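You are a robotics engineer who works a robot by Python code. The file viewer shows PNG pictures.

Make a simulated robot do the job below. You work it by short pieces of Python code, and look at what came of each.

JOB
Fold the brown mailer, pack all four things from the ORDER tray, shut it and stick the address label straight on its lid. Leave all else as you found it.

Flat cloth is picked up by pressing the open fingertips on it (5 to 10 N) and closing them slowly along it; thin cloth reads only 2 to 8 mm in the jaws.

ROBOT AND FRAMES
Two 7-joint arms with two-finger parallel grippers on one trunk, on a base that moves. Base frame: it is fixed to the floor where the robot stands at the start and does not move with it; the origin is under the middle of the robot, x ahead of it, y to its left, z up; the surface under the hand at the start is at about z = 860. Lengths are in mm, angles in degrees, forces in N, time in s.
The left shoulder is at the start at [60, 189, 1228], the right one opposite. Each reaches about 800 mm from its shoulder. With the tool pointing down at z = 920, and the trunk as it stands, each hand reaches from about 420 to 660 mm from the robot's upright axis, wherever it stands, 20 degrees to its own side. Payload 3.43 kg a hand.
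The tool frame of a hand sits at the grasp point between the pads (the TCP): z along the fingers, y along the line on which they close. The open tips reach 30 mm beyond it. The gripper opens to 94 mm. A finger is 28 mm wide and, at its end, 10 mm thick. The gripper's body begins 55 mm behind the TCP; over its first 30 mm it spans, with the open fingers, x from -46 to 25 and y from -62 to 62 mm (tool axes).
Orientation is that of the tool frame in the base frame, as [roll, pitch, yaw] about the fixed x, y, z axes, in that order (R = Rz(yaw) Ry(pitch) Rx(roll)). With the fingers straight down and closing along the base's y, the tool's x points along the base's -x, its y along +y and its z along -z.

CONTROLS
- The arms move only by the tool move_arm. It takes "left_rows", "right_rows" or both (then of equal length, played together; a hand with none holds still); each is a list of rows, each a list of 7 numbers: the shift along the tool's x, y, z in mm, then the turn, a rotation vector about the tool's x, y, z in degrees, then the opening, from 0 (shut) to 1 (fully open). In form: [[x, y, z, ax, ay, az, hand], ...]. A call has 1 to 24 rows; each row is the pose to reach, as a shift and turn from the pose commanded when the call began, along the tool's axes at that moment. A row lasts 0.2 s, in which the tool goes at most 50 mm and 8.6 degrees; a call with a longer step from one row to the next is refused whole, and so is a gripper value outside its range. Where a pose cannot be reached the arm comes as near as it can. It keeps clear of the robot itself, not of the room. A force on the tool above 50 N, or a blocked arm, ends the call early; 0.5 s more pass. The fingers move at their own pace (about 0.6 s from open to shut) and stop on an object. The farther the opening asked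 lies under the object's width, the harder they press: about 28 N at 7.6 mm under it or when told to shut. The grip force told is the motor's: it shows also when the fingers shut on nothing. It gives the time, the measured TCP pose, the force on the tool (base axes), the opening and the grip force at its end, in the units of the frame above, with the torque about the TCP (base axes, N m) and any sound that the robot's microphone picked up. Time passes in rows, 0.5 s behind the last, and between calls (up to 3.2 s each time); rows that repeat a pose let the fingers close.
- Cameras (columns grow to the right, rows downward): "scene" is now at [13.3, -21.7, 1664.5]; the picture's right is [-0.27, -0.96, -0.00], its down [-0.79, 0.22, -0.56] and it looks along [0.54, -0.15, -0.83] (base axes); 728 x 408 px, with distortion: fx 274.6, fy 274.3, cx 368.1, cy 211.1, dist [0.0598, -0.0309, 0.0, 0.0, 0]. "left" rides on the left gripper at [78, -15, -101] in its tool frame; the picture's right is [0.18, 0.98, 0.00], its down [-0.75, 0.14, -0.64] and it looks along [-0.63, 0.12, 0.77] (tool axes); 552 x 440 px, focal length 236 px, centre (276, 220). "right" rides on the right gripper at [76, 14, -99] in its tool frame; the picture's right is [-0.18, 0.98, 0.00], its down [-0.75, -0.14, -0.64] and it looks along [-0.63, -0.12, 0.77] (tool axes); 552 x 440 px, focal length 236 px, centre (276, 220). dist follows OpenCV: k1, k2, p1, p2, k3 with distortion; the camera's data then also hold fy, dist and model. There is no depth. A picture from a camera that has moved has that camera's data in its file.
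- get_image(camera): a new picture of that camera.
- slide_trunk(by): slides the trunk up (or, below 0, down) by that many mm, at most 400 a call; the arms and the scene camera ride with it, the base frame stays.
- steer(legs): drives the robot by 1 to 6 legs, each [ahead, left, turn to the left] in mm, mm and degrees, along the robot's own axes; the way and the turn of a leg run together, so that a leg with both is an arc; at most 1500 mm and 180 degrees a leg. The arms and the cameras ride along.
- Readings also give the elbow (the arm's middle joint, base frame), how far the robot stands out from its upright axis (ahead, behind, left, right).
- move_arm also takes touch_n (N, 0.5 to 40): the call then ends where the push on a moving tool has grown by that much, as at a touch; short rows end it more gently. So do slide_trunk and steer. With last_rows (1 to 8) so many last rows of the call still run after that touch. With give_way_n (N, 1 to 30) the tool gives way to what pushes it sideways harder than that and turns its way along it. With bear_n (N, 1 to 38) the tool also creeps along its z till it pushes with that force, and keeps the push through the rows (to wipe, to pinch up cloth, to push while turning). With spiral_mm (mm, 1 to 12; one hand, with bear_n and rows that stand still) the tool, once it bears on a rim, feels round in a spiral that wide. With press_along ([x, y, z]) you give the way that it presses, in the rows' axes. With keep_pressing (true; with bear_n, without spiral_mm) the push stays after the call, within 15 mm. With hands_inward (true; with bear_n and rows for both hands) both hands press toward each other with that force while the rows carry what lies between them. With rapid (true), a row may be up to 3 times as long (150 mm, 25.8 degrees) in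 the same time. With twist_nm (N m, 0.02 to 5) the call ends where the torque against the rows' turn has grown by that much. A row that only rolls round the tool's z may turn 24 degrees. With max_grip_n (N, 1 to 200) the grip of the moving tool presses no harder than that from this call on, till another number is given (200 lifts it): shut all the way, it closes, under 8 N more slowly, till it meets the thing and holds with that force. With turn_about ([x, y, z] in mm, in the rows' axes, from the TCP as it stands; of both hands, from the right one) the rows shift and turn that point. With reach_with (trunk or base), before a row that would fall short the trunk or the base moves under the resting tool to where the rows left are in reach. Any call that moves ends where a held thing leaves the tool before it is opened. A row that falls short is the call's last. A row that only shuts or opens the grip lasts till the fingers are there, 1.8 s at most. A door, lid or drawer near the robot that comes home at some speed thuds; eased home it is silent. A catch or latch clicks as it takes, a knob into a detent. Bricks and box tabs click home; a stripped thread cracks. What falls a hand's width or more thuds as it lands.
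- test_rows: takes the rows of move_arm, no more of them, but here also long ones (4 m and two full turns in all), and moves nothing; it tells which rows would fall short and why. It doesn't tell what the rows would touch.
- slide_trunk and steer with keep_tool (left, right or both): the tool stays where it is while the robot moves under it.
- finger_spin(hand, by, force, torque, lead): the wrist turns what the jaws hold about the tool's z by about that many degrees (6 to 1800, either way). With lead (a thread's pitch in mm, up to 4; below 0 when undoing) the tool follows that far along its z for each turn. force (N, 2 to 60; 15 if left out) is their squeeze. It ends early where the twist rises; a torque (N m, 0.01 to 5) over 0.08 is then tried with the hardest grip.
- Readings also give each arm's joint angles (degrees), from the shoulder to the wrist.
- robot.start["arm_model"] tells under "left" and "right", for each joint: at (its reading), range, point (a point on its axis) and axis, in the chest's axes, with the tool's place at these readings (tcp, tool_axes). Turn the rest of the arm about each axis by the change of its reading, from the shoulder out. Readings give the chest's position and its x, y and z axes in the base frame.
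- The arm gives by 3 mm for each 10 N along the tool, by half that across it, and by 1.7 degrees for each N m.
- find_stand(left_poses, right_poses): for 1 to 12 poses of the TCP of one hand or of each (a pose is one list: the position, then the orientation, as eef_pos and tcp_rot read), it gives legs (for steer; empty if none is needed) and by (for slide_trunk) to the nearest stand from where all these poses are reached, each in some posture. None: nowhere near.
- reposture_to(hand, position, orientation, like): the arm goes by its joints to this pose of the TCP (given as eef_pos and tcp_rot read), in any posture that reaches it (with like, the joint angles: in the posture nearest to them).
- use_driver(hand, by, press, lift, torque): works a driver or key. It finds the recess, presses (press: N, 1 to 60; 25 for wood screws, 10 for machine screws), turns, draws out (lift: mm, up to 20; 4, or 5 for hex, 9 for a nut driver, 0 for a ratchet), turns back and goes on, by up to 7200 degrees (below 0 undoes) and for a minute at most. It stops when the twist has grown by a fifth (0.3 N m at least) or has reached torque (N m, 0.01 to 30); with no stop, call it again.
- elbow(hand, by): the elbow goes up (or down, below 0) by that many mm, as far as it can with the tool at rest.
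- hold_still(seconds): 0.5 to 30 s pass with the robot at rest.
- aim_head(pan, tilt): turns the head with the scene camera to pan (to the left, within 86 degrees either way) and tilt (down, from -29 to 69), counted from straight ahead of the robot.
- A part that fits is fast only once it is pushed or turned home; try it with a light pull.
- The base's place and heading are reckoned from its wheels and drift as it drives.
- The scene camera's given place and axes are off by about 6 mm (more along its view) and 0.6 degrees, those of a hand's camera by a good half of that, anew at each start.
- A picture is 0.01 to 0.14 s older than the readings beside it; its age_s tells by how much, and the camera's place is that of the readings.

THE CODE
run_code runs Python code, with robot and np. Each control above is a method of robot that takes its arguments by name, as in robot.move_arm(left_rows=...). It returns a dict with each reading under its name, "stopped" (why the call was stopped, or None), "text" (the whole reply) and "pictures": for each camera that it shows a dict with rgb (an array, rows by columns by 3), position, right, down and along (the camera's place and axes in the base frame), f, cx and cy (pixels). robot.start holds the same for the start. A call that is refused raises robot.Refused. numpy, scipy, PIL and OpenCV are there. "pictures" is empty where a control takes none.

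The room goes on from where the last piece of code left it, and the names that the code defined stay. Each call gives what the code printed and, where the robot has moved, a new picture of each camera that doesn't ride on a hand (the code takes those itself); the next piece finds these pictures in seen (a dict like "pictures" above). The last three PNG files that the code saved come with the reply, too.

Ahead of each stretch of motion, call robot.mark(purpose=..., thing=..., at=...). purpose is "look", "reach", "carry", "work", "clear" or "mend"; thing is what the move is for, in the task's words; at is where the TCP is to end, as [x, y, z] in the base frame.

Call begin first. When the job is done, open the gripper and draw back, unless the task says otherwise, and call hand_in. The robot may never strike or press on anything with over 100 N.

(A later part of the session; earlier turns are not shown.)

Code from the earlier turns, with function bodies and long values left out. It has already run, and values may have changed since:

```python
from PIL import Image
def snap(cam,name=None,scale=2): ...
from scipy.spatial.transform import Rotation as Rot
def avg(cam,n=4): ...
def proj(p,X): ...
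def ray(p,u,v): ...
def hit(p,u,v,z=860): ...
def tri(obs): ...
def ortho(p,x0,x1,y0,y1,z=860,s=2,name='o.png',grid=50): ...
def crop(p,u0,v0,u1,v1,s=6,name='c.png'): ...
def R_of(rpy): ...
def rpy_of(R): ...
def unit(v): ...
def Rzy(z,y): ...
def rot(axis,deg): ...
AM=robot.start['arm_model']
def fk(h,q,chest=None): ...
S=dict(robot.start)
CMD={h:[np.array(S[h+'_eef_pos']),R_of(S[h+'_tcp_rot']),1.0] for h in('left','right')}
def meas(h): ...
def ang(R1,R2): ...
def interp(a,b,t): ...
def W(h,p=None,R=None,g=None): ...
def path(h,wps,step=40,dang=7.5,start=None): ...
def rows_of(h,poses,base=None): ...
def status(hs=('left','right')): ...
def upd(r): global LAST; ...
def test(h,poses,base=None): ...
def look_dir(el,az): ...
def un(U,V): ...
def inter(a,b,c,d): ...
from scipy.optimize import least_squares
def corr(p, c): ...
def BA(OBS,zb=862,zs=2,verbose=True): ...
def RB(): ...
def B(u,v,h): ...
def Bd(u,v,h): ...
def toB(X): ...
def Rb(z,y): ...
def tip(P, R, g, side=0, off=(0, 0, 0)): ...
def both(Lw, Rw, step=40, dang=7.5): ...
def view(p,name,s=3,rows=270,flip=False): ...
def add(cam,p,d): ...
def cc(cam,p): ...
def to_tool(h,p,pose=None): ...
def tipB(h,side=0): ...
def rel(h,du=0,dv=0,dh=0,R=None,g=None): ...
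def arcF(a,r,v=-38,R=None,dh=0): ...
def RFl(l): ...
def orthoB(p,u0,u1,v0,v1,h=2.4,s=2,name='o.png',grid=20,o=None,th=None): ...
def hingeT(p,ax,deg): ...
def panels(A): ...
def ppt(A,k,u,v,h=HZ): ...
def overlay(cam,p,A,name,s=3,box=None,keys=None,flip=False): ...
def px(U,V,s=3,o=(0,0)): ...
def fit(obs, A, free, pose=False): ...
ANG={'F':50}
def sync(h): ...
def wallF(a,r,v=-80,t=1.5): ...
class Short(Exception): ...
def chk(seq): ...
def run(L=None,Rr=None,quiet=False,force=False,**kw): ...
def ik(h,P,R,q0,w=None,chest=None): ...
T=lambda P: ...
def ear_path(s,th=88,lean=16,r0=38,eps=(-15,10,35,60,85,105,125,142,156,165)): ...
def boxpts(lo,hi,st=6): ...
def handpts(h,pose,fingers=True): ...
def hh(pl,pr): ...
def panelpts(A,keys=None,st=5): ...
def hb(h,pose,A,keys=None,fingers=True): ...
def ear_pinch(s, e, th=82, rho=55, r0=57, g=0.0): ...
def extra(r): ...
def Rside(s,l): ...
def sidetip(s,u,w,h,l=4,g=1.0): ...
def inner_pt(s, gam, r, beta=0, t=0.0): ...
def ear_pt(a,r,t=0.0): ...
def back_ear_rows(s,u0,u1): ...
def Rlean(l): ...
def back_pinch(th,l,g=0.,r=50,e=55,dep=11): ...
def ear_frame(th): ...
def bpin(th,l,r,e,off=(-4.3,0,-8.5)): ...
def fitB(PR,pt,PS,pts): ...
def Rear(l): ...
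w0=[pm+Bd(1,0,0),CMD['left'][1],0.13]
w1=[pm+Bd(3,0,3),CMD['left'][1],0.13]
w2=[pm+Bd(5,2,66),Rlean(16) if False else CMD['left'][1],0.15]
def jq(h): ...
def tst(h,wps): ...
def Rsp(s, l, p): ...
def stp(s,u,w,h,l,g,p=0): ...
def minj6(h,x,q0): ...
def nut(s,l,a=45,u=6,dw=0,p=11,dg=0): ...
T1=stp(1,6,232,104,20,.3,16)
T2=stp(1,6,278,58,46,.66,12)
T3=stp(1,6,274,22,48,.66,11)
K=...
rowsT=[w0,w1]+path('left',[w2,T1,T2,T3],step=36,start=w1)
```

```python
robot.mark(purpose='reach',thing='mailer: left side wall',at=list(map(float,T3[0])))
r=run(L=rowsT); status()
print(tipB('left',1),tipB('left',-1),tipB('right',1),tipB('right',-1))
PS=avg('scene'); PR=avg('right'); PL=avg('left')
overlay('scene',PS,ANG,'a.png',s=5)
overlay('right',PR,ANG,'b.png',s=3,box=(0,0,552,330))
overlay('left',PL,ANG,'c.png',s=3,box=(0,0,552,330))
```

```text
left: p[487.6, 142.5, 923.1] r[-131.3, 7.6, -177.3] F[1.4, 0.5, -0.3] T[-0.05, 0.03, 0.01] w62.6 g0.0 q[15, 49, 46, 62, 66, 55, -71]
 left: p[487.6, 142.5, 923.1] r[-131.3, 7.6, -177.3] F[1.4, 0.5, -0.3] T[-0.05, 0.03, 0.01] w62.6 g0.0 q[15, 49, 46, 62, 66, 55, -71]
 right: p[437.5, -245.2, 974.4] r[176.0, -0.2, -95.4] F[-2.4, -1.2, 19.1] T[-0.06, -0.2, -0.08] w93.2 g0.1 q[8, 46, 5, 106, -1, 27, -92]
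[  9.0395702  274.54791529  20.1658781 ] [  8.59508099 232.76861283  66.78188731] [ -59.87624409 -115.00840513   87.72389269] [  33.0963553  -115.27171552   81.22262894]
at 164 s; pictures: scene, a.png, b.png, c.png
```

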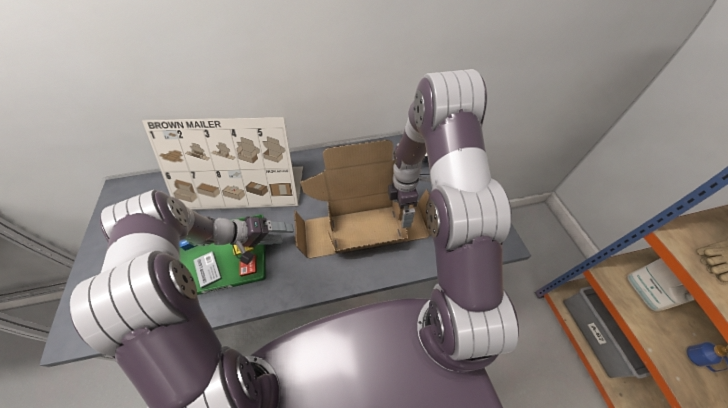

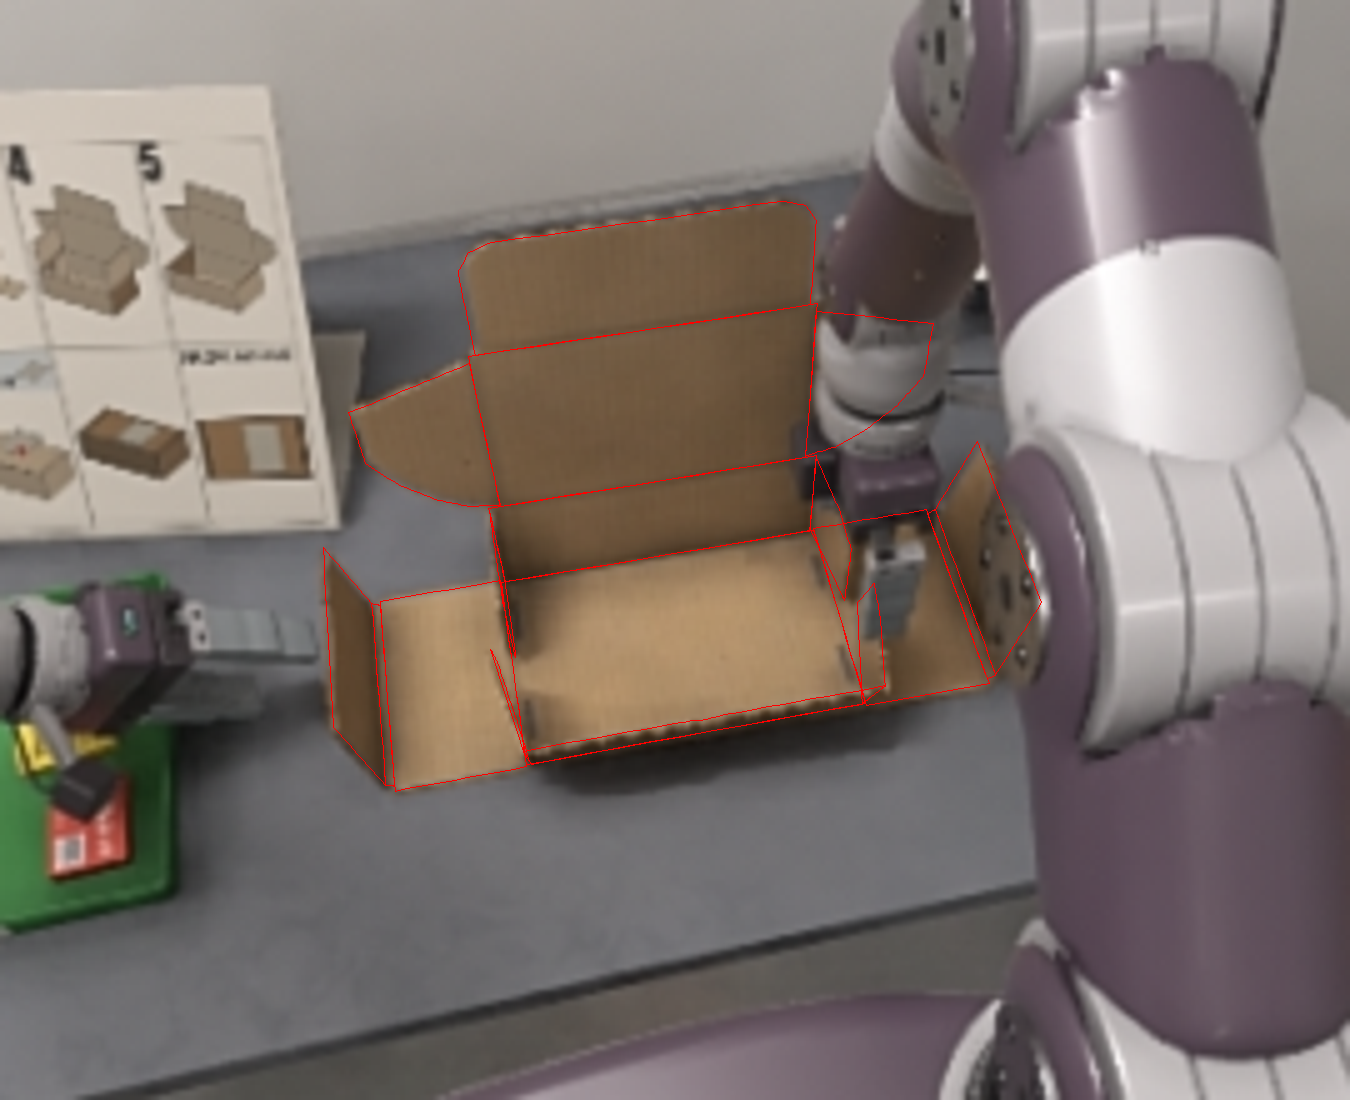

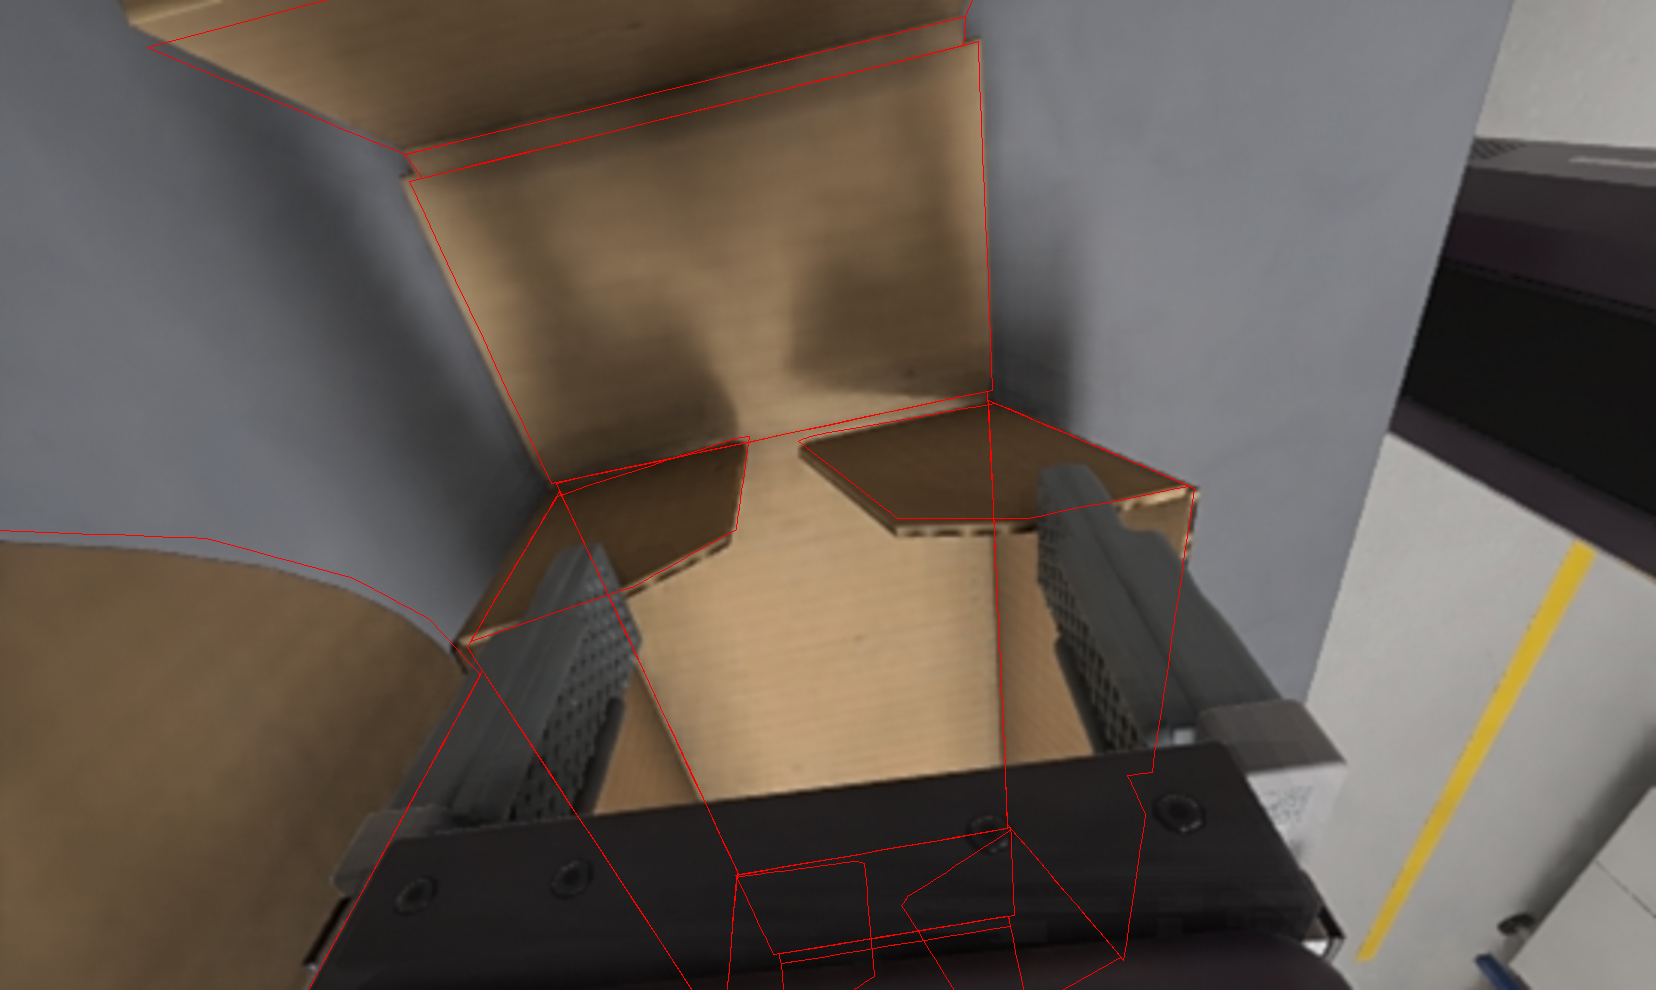

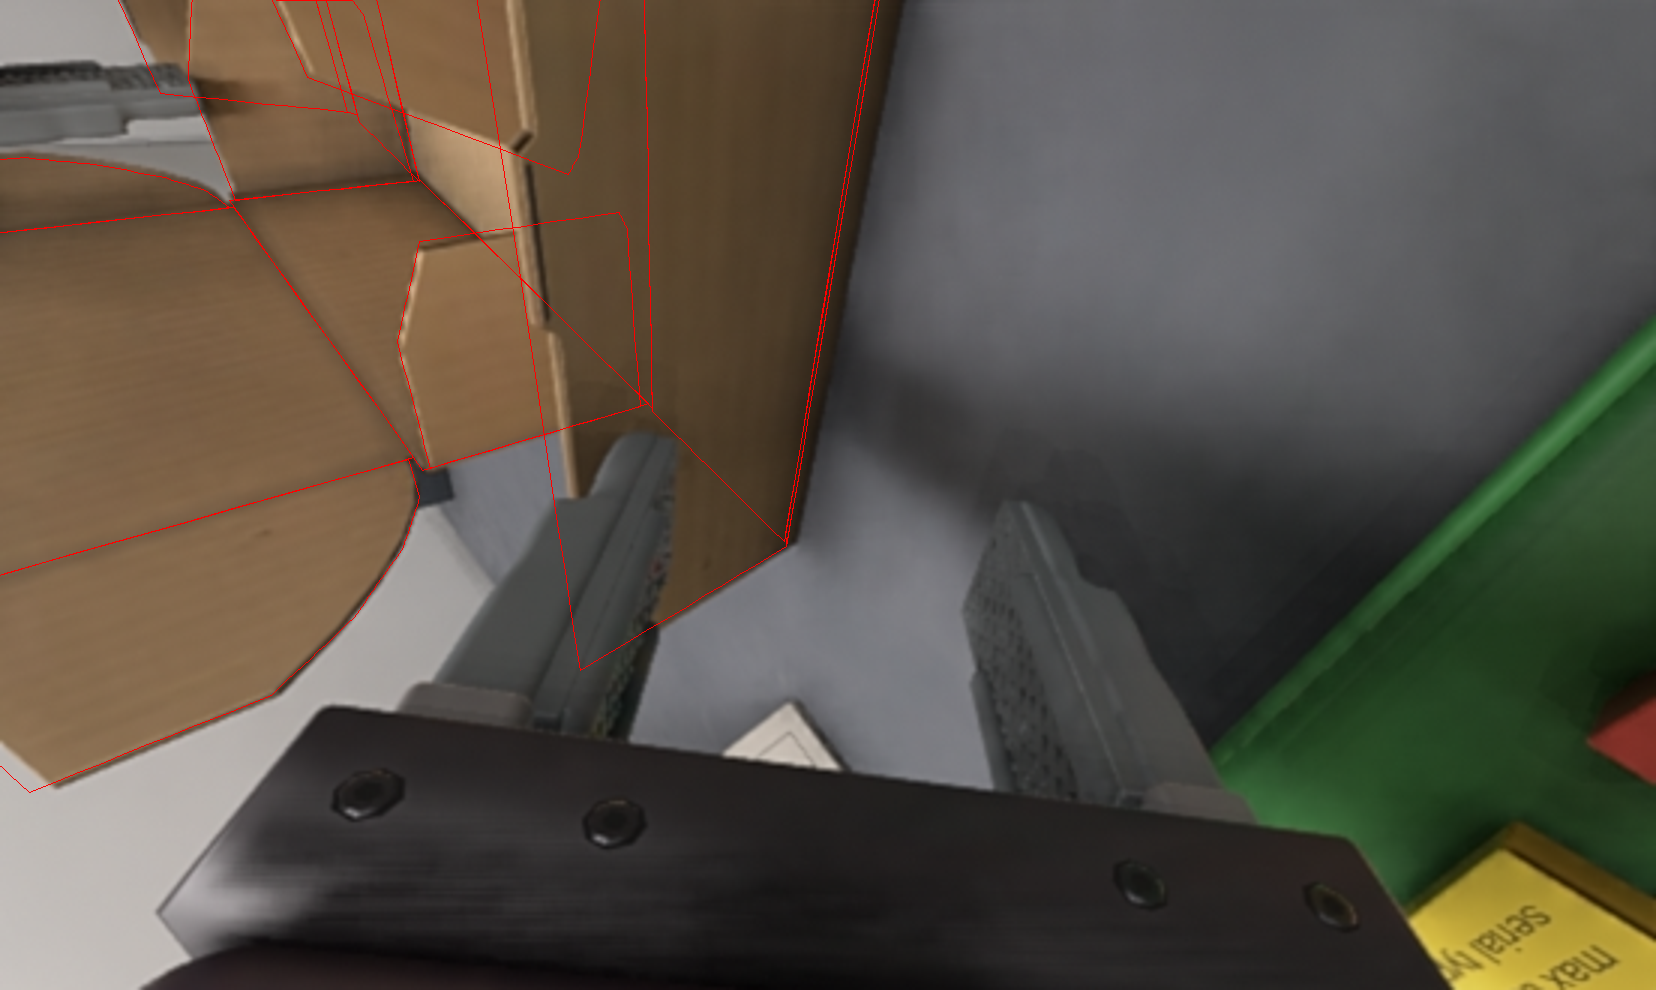

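```python
def contact(F,Bk):
    a=ppt({'F':F,'eFR':82},'eFR',-(71+78.3),-(109.5+37)); b=ppt({'B':Bk,'eBR':84},'eBR',71+78.4,-(109.5+36)); return a,b
a0,b0=contact(70,86.5); P0r,R0r=CMD['right'][0].copy(),CMD['right'][1].copy(); mid0=P0r+R0r@[0,0,30]
t0=np.degrees(np.arctan2(a0[2]-b0[2],b0[0]-a0[0])); d0=np.linalg.norm((a0-b0)[[0,2]])
rows=[];gs=[]
for f in np.linspace(0,1,7)[1:]:
    a,b=contact(70+17.3*f,86.5+1.0*f); t=np.degrees(np.arctan2(a[2]-b[2],b[0]-a[0])); d=np.linalg.norm((a-b)[[0,2]])
    dm=(a+b)/2-(a0+b0)/2; R=Rear(-4.8+t0-t)@Rear(-4.8).T@R0r
    rows.append([mid0+Bd(dm[0],0,dm[2])-R@[0,0,30],R,None]); gs.append((93.2+d-d0)/94)
rows.append(list(rows[-1])); rows.append(list(rows[-1])); gs=[1.0]+gs+[gs[-1]]
for x,g in zip(rows,gs): x[2]=g
print(np.round(gs,3),toB(rows[-1][0]),t0,t)
robot.mark(purpose='work',thing='mailer: draw the front wall upright by its ear',at=list(map(float,rows[-1][0])))
r=run(Rr=rows,bear_n=22,keep_pressing=True)
print(tipB('right',1),tipB('right',-1))
ANG.update(F=87.3,B=87.5,eFR=82,eBR=84,eBL=88,eFL=82,sL=34,iL=42)
PS=avg('scene'); PR=avg('right'); PL=avg('left')
overlay('scene',PS,ANG,'a.png',s=5)
overlay('right',PR,ANG,'b.png',s=3,box=(0,0,552,330))
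overlay('left',PL,ANG,'c.png',s=3,box=(0,0,552,330))
```

```text
[1.    0.943 0.894 0.846 0.799 0.752 0.706 0.706] [  -3.79288384 -115.09813982  110.33339744] 3.13872656632937 0.0388073972260068
 right: p[446.5, -245.4, 970.4] r[179.2, -0.3, -95.3] F[-2.4, -0.4, 22.1] T[-0.06, -0.24, -0.03] w65.1 g0.0 q[8, 46, 6, 106, -1, 23, -92]
[ -35.28227209 -114.54329323   80.85779821] [  29.8113551  -114.60290694   79.94887273]
at 166 s; pictures: scene, a.png, b.png, c.png
```

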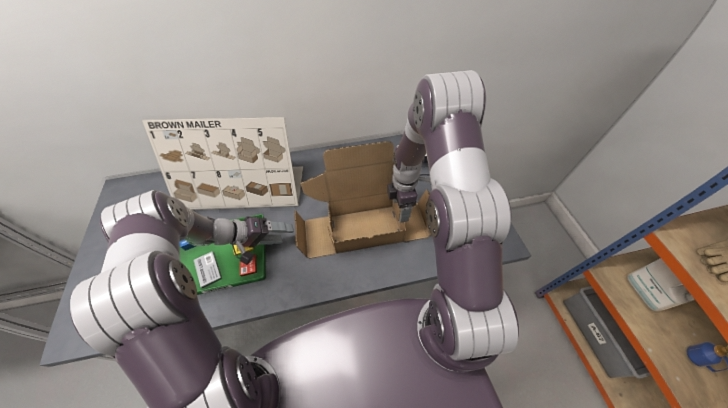

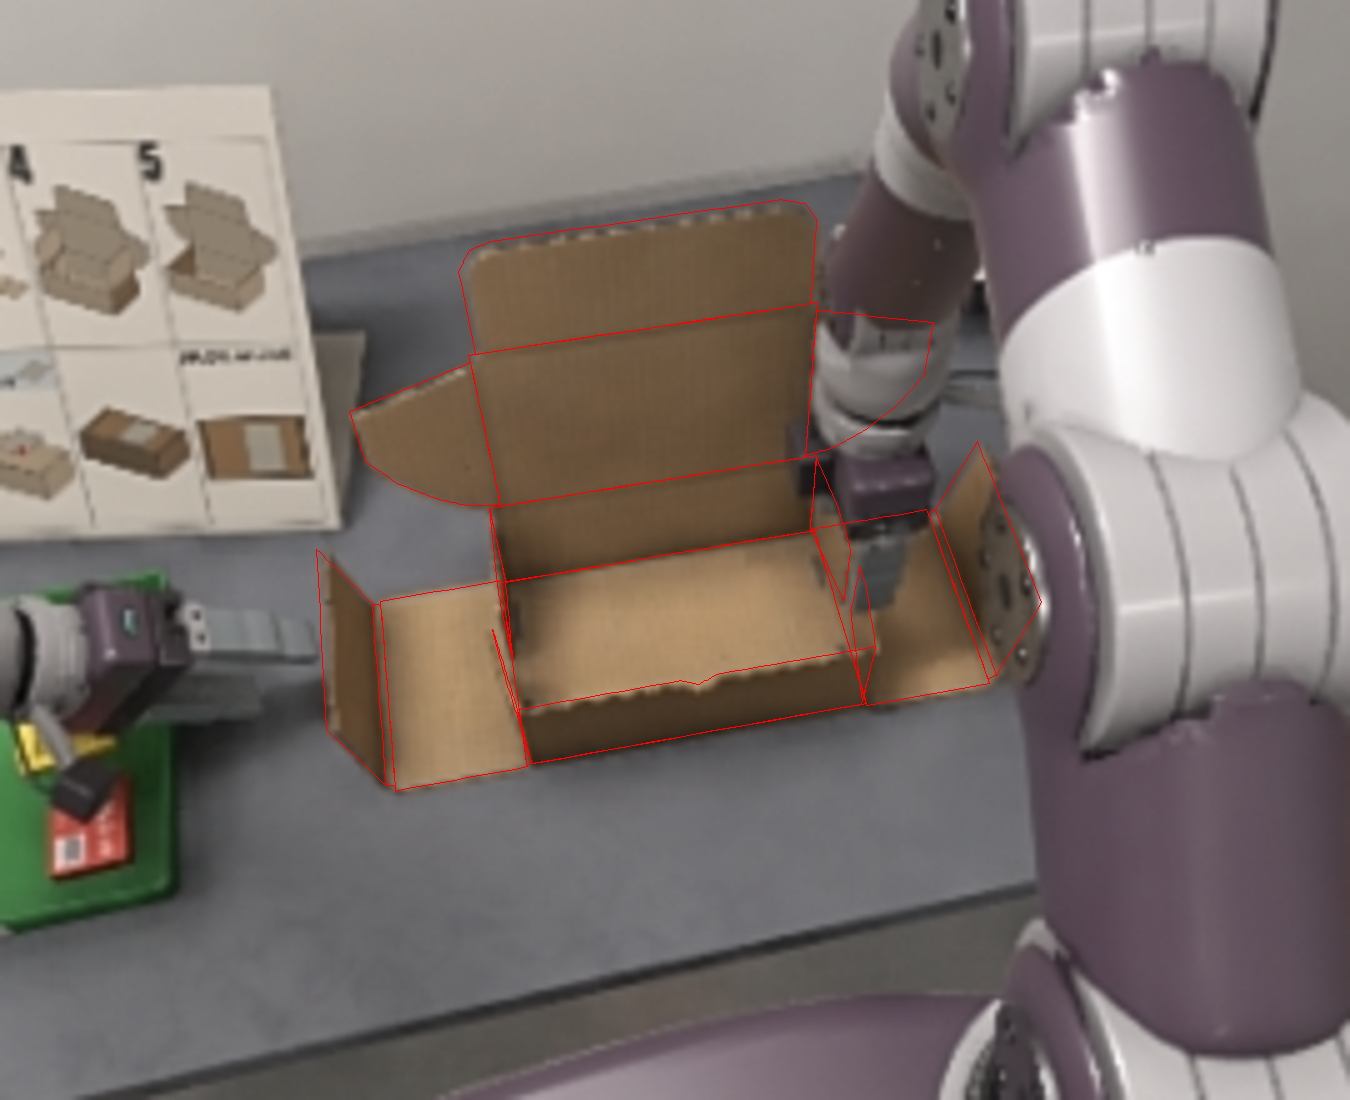

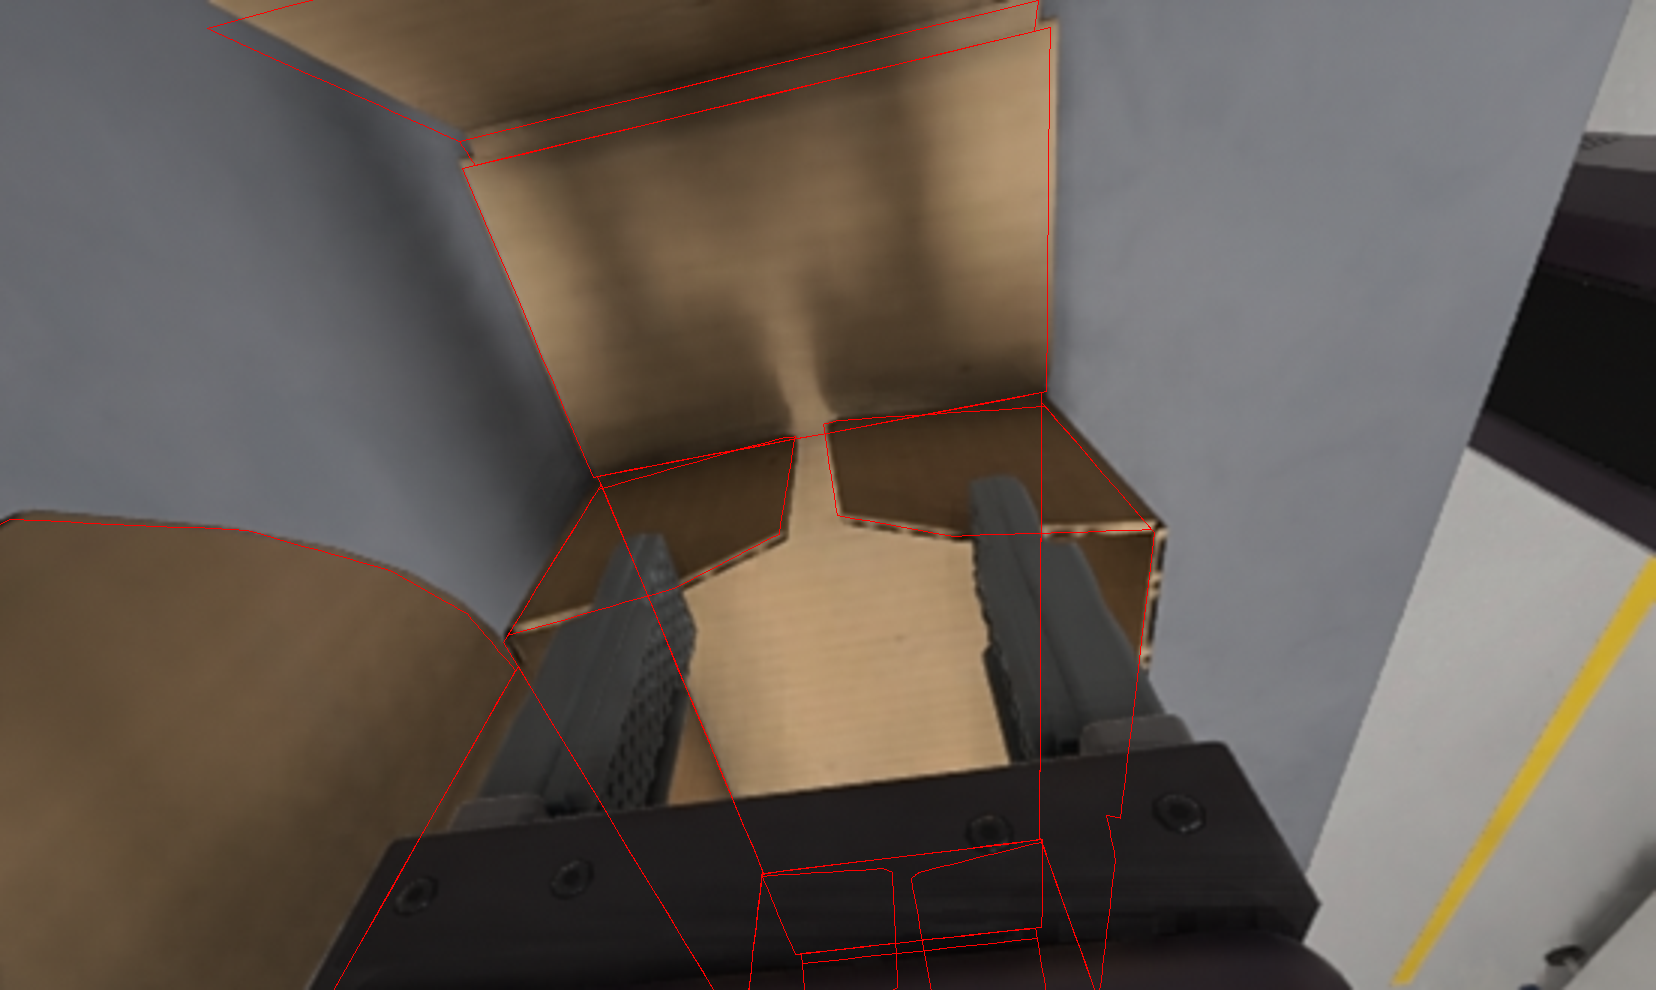

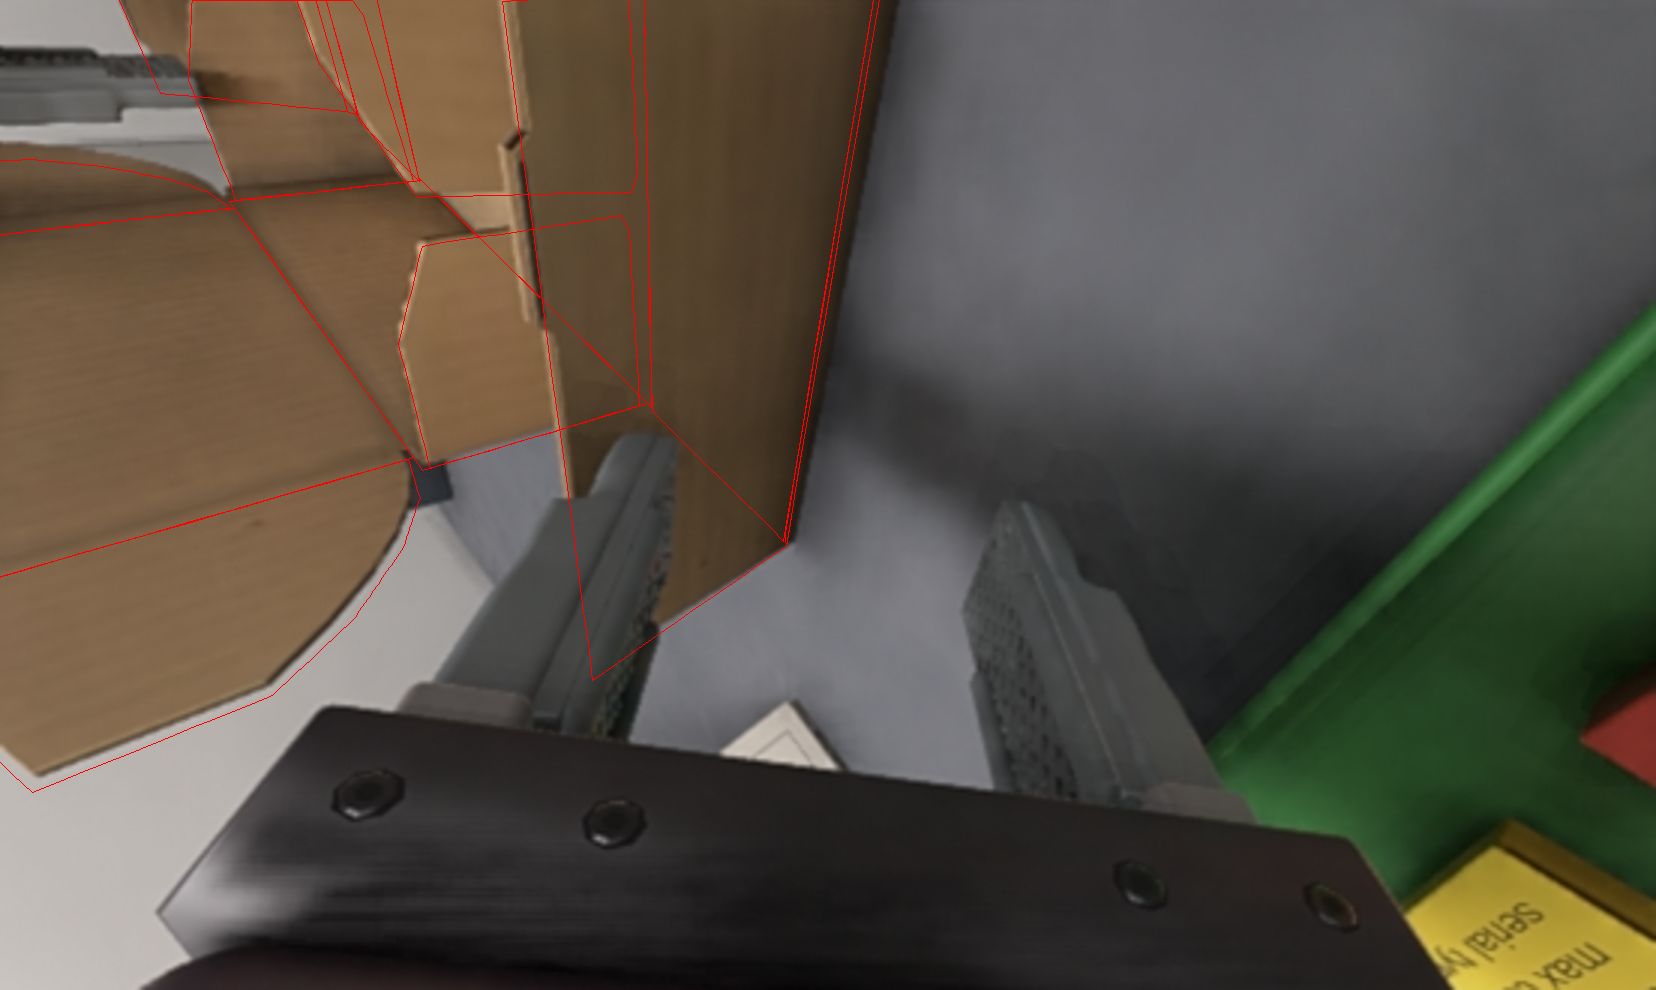

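```python
A1=stp(1,4,211,12,48,.80,11)
robot.mark(purpose='work',thing='mailer: raise the left side wall',at=list(map(float,A1[0])))
r=run(L=path('left',[A1],step=11))
print(tipB('left',1),tipB('left',-1))
A=dict(ANG); A.update(oL=10,sL=55,iL=63)
PS=avg('scene'); PL=avg('left')
overlay('scene',PS,A,'a.png',s=5)
overlay('left',PL,A,'c.png',s=3,box=(0,0,552,330))
```

```text
left: p[478.2, 76.1, 916.5] r[-131.4, 7.1, -177.0] F[0.7, -1.1, 1.4] T[-0.06, -0.01, 0.02] w74.7 g0.1 q[6, 46, 50, 64, 76, 51, -73]
[  5.36166952 211.65842916   9.0109584 ] [  5.5975733  161.77586037  64.6145885 ]
at 169 s; pictures: scene, a.png, c.png
```

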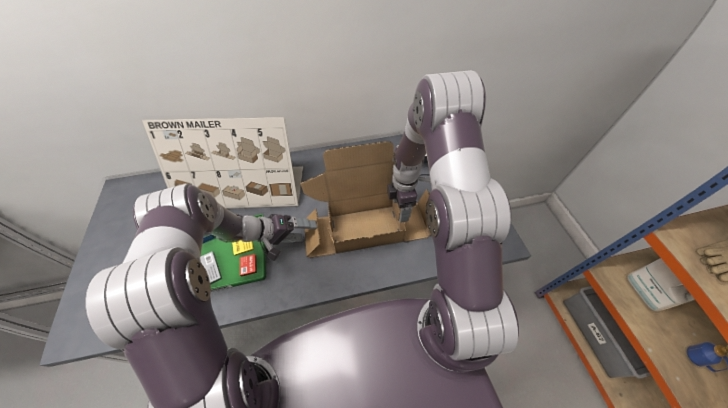

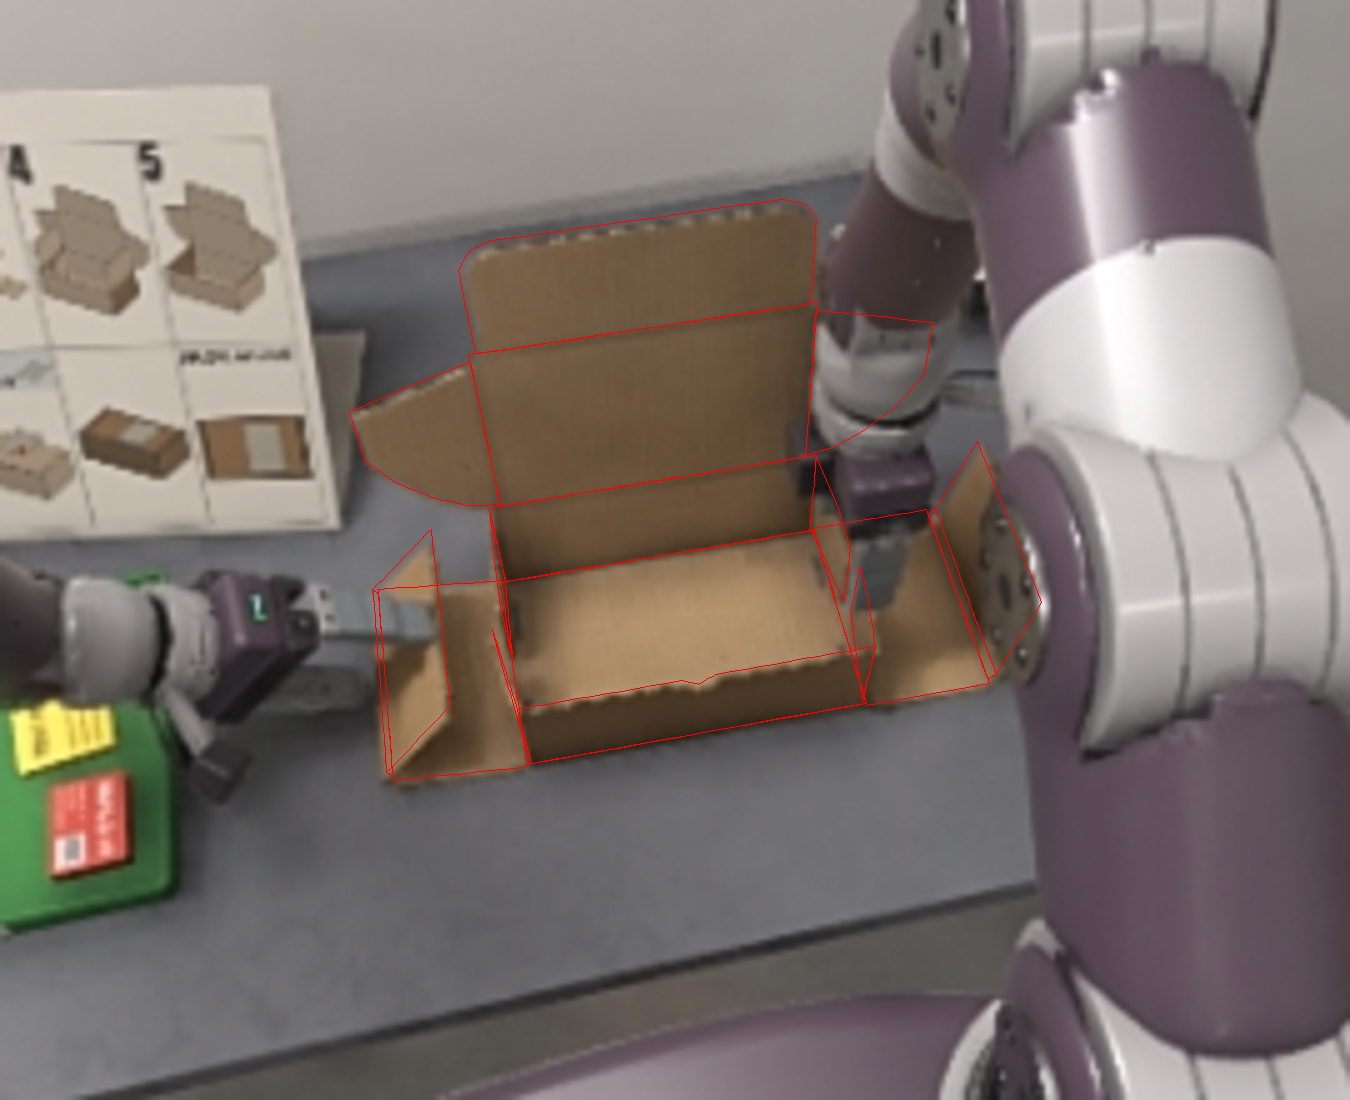

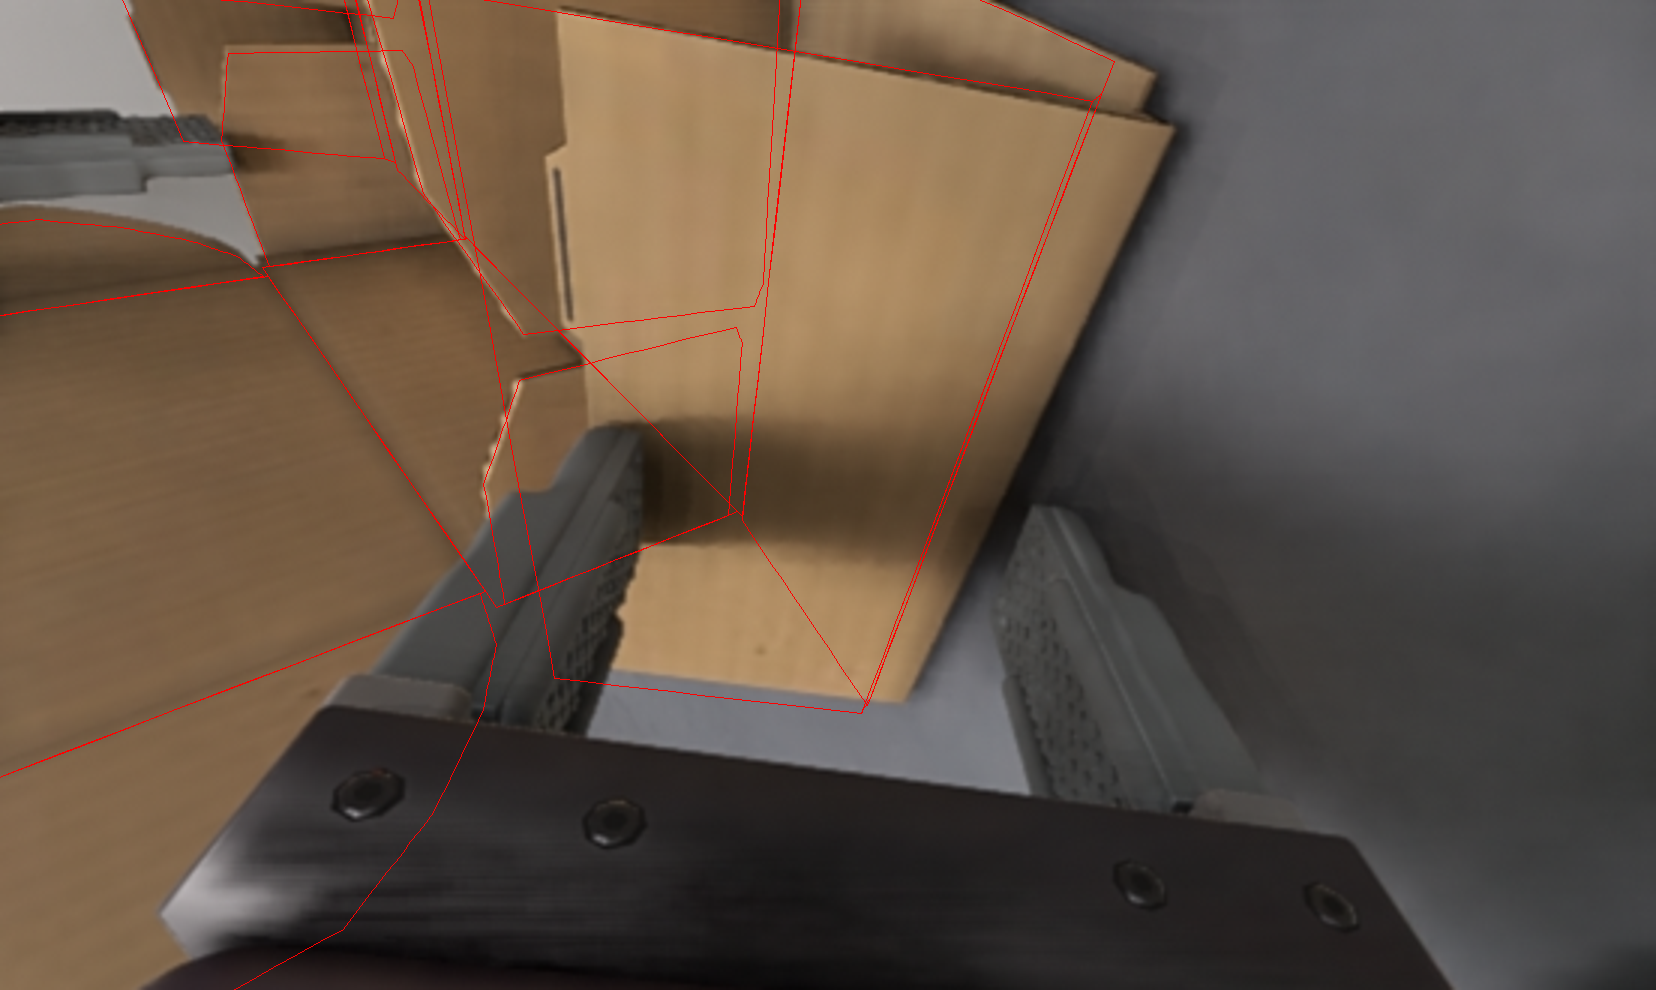

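```python
obs=[('left',PL,'oL',(-72.5,196.3,2.4),px(1155,73)),('left',PL,'iL',(-69,202.5,0),px(1173,127)),('left',PL,'iL',(69,202.5,0),px(908,700)),('left',PL,'iL',(-65,283.2,0),px(557,12))]
A=fit(obs,A,['oL','sL','iL'])
for k,f in(('oL',(0,196.3,0)),('sL',(0,202.5,0)),('iL',(0,202.5,0)),('iL',(0,283.2,0))): print(k,ppt(A,k,*f).round(1))
crop(PL,(300,0,420,250),'c.png') if False else Image.fromarray(PL['rgb'][0:250,270:430]).resize((960,1500),Image.BICUBIC).save('c.png')
```

```text
{'oL': 3.1, 'sL': 16.2, 'iL': 109.0} pose [ 459.3 -131.7  860. ] -5.25 res [ 0.3 -2.4  1.4 -4.  -0.4  2.2 -0.2 -0.2]
oL [  0.  196.2   4.6]
sL [  0.  202.4   6.7]
iL [  0.  203.    8.6]
iL [  0.  152.9  71.9]
at 169 s; pictures: c.png
```

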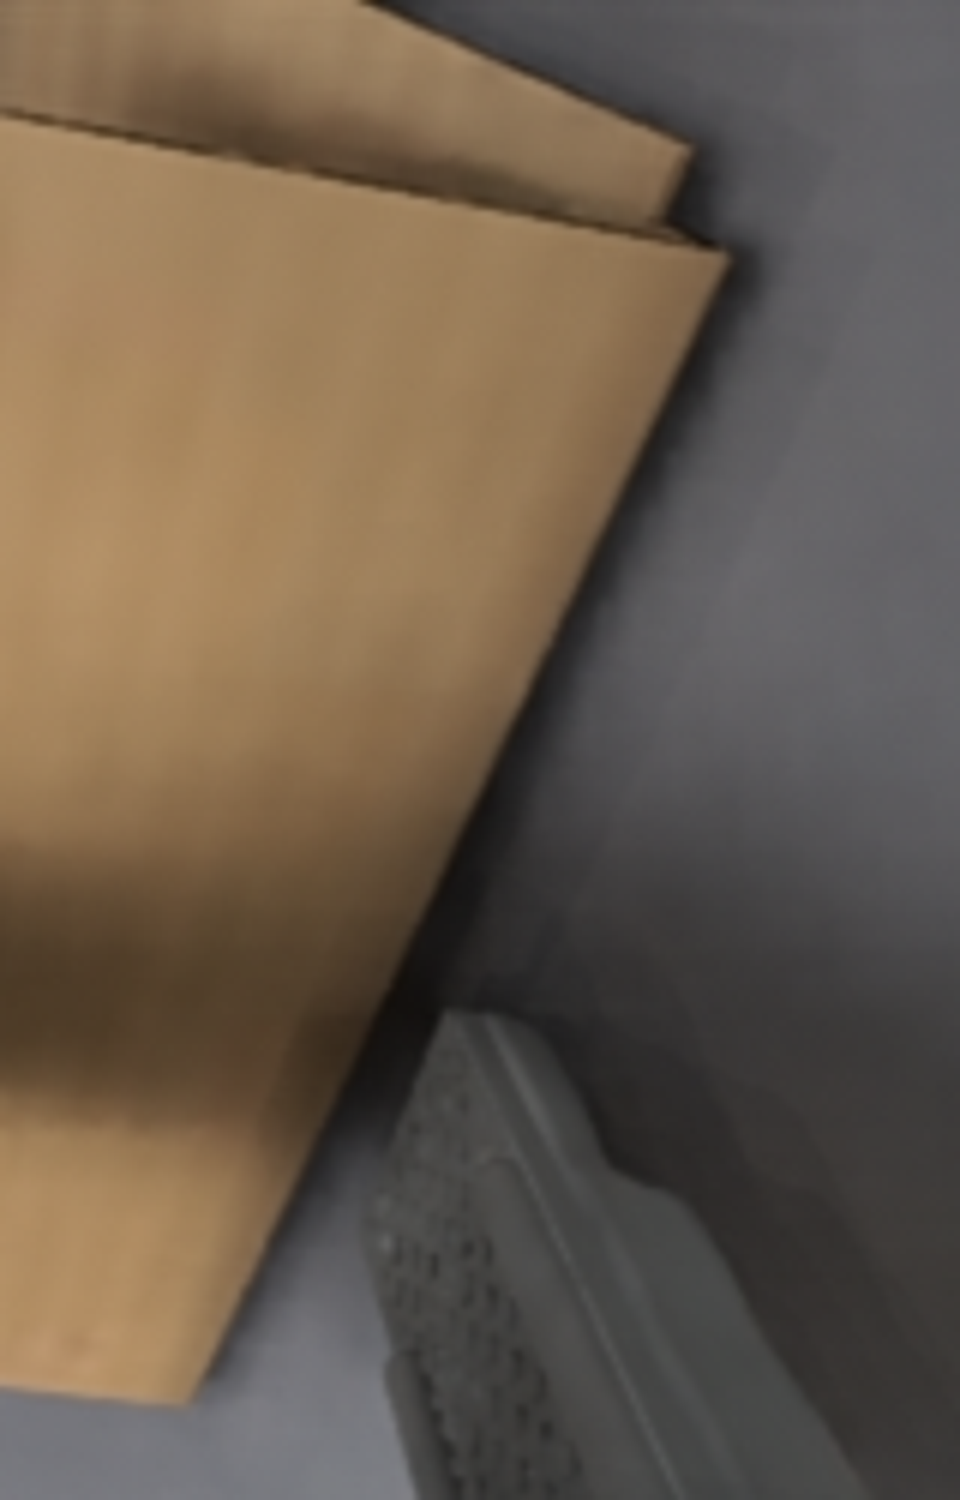

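```python
A2=stp(1,4,205,10.3,50.5,.76,9); A3=stp(1,4,190,10.3,51,.74,9); A4=stp(1,4,184,12,51,.74,9)
r=run(L=path('left',[A2,A3,A4],step=5),touch_n=12)
print(tipB('left',1),tipB('left',-1)); status()
A.update(oL=10,sL=60,iL=70)
PS=avg('scene'); PL=avg('left')
overlay('scene',PS,A,'a.png',s=5)
overlay('left',PL,A,'c.png',s=3,box=(0,0,552,330))
```

```text
t 170.1 stopped in row 3 (left hand): the force on the tool changed by as much as was asked; the commanded pose now lies on the row's line, as far along as the tool got
 left: p[480.0, 73.1, 914.9] r[-128.9, 5.8, -178.6] F[-0.3, 0.5, 3.4] T[-0.01, 0.05, 0.01] w69.8 g0.1 q[6, 49, 48, 62, 74, 54, -71]
[  6.67320213 204.9296204    9.13590762] [  6.29784168 160.75697652  63.17919247]
 left: p[480.0, 73.1, 914.9] r[-128.9, 5.8, -178.6] F[-0.3, 0.5, 3.4] T[-0.01, 0.05, 0.01] w69.8 g0.1 q[6, 49, 48, 62, 74, 54, -71]
 right: p[446.4, -245.5, 970.4] r[179.1, -0.3, -95.2] F[-2.4, -0.4, 20.6] T[-0.02, -0.23, -0.01] w65.1 g0.1 q[8, 46, 6, 106, -1, 23, -92]
at 170 s; pictures: scene, a.png, c.png
```

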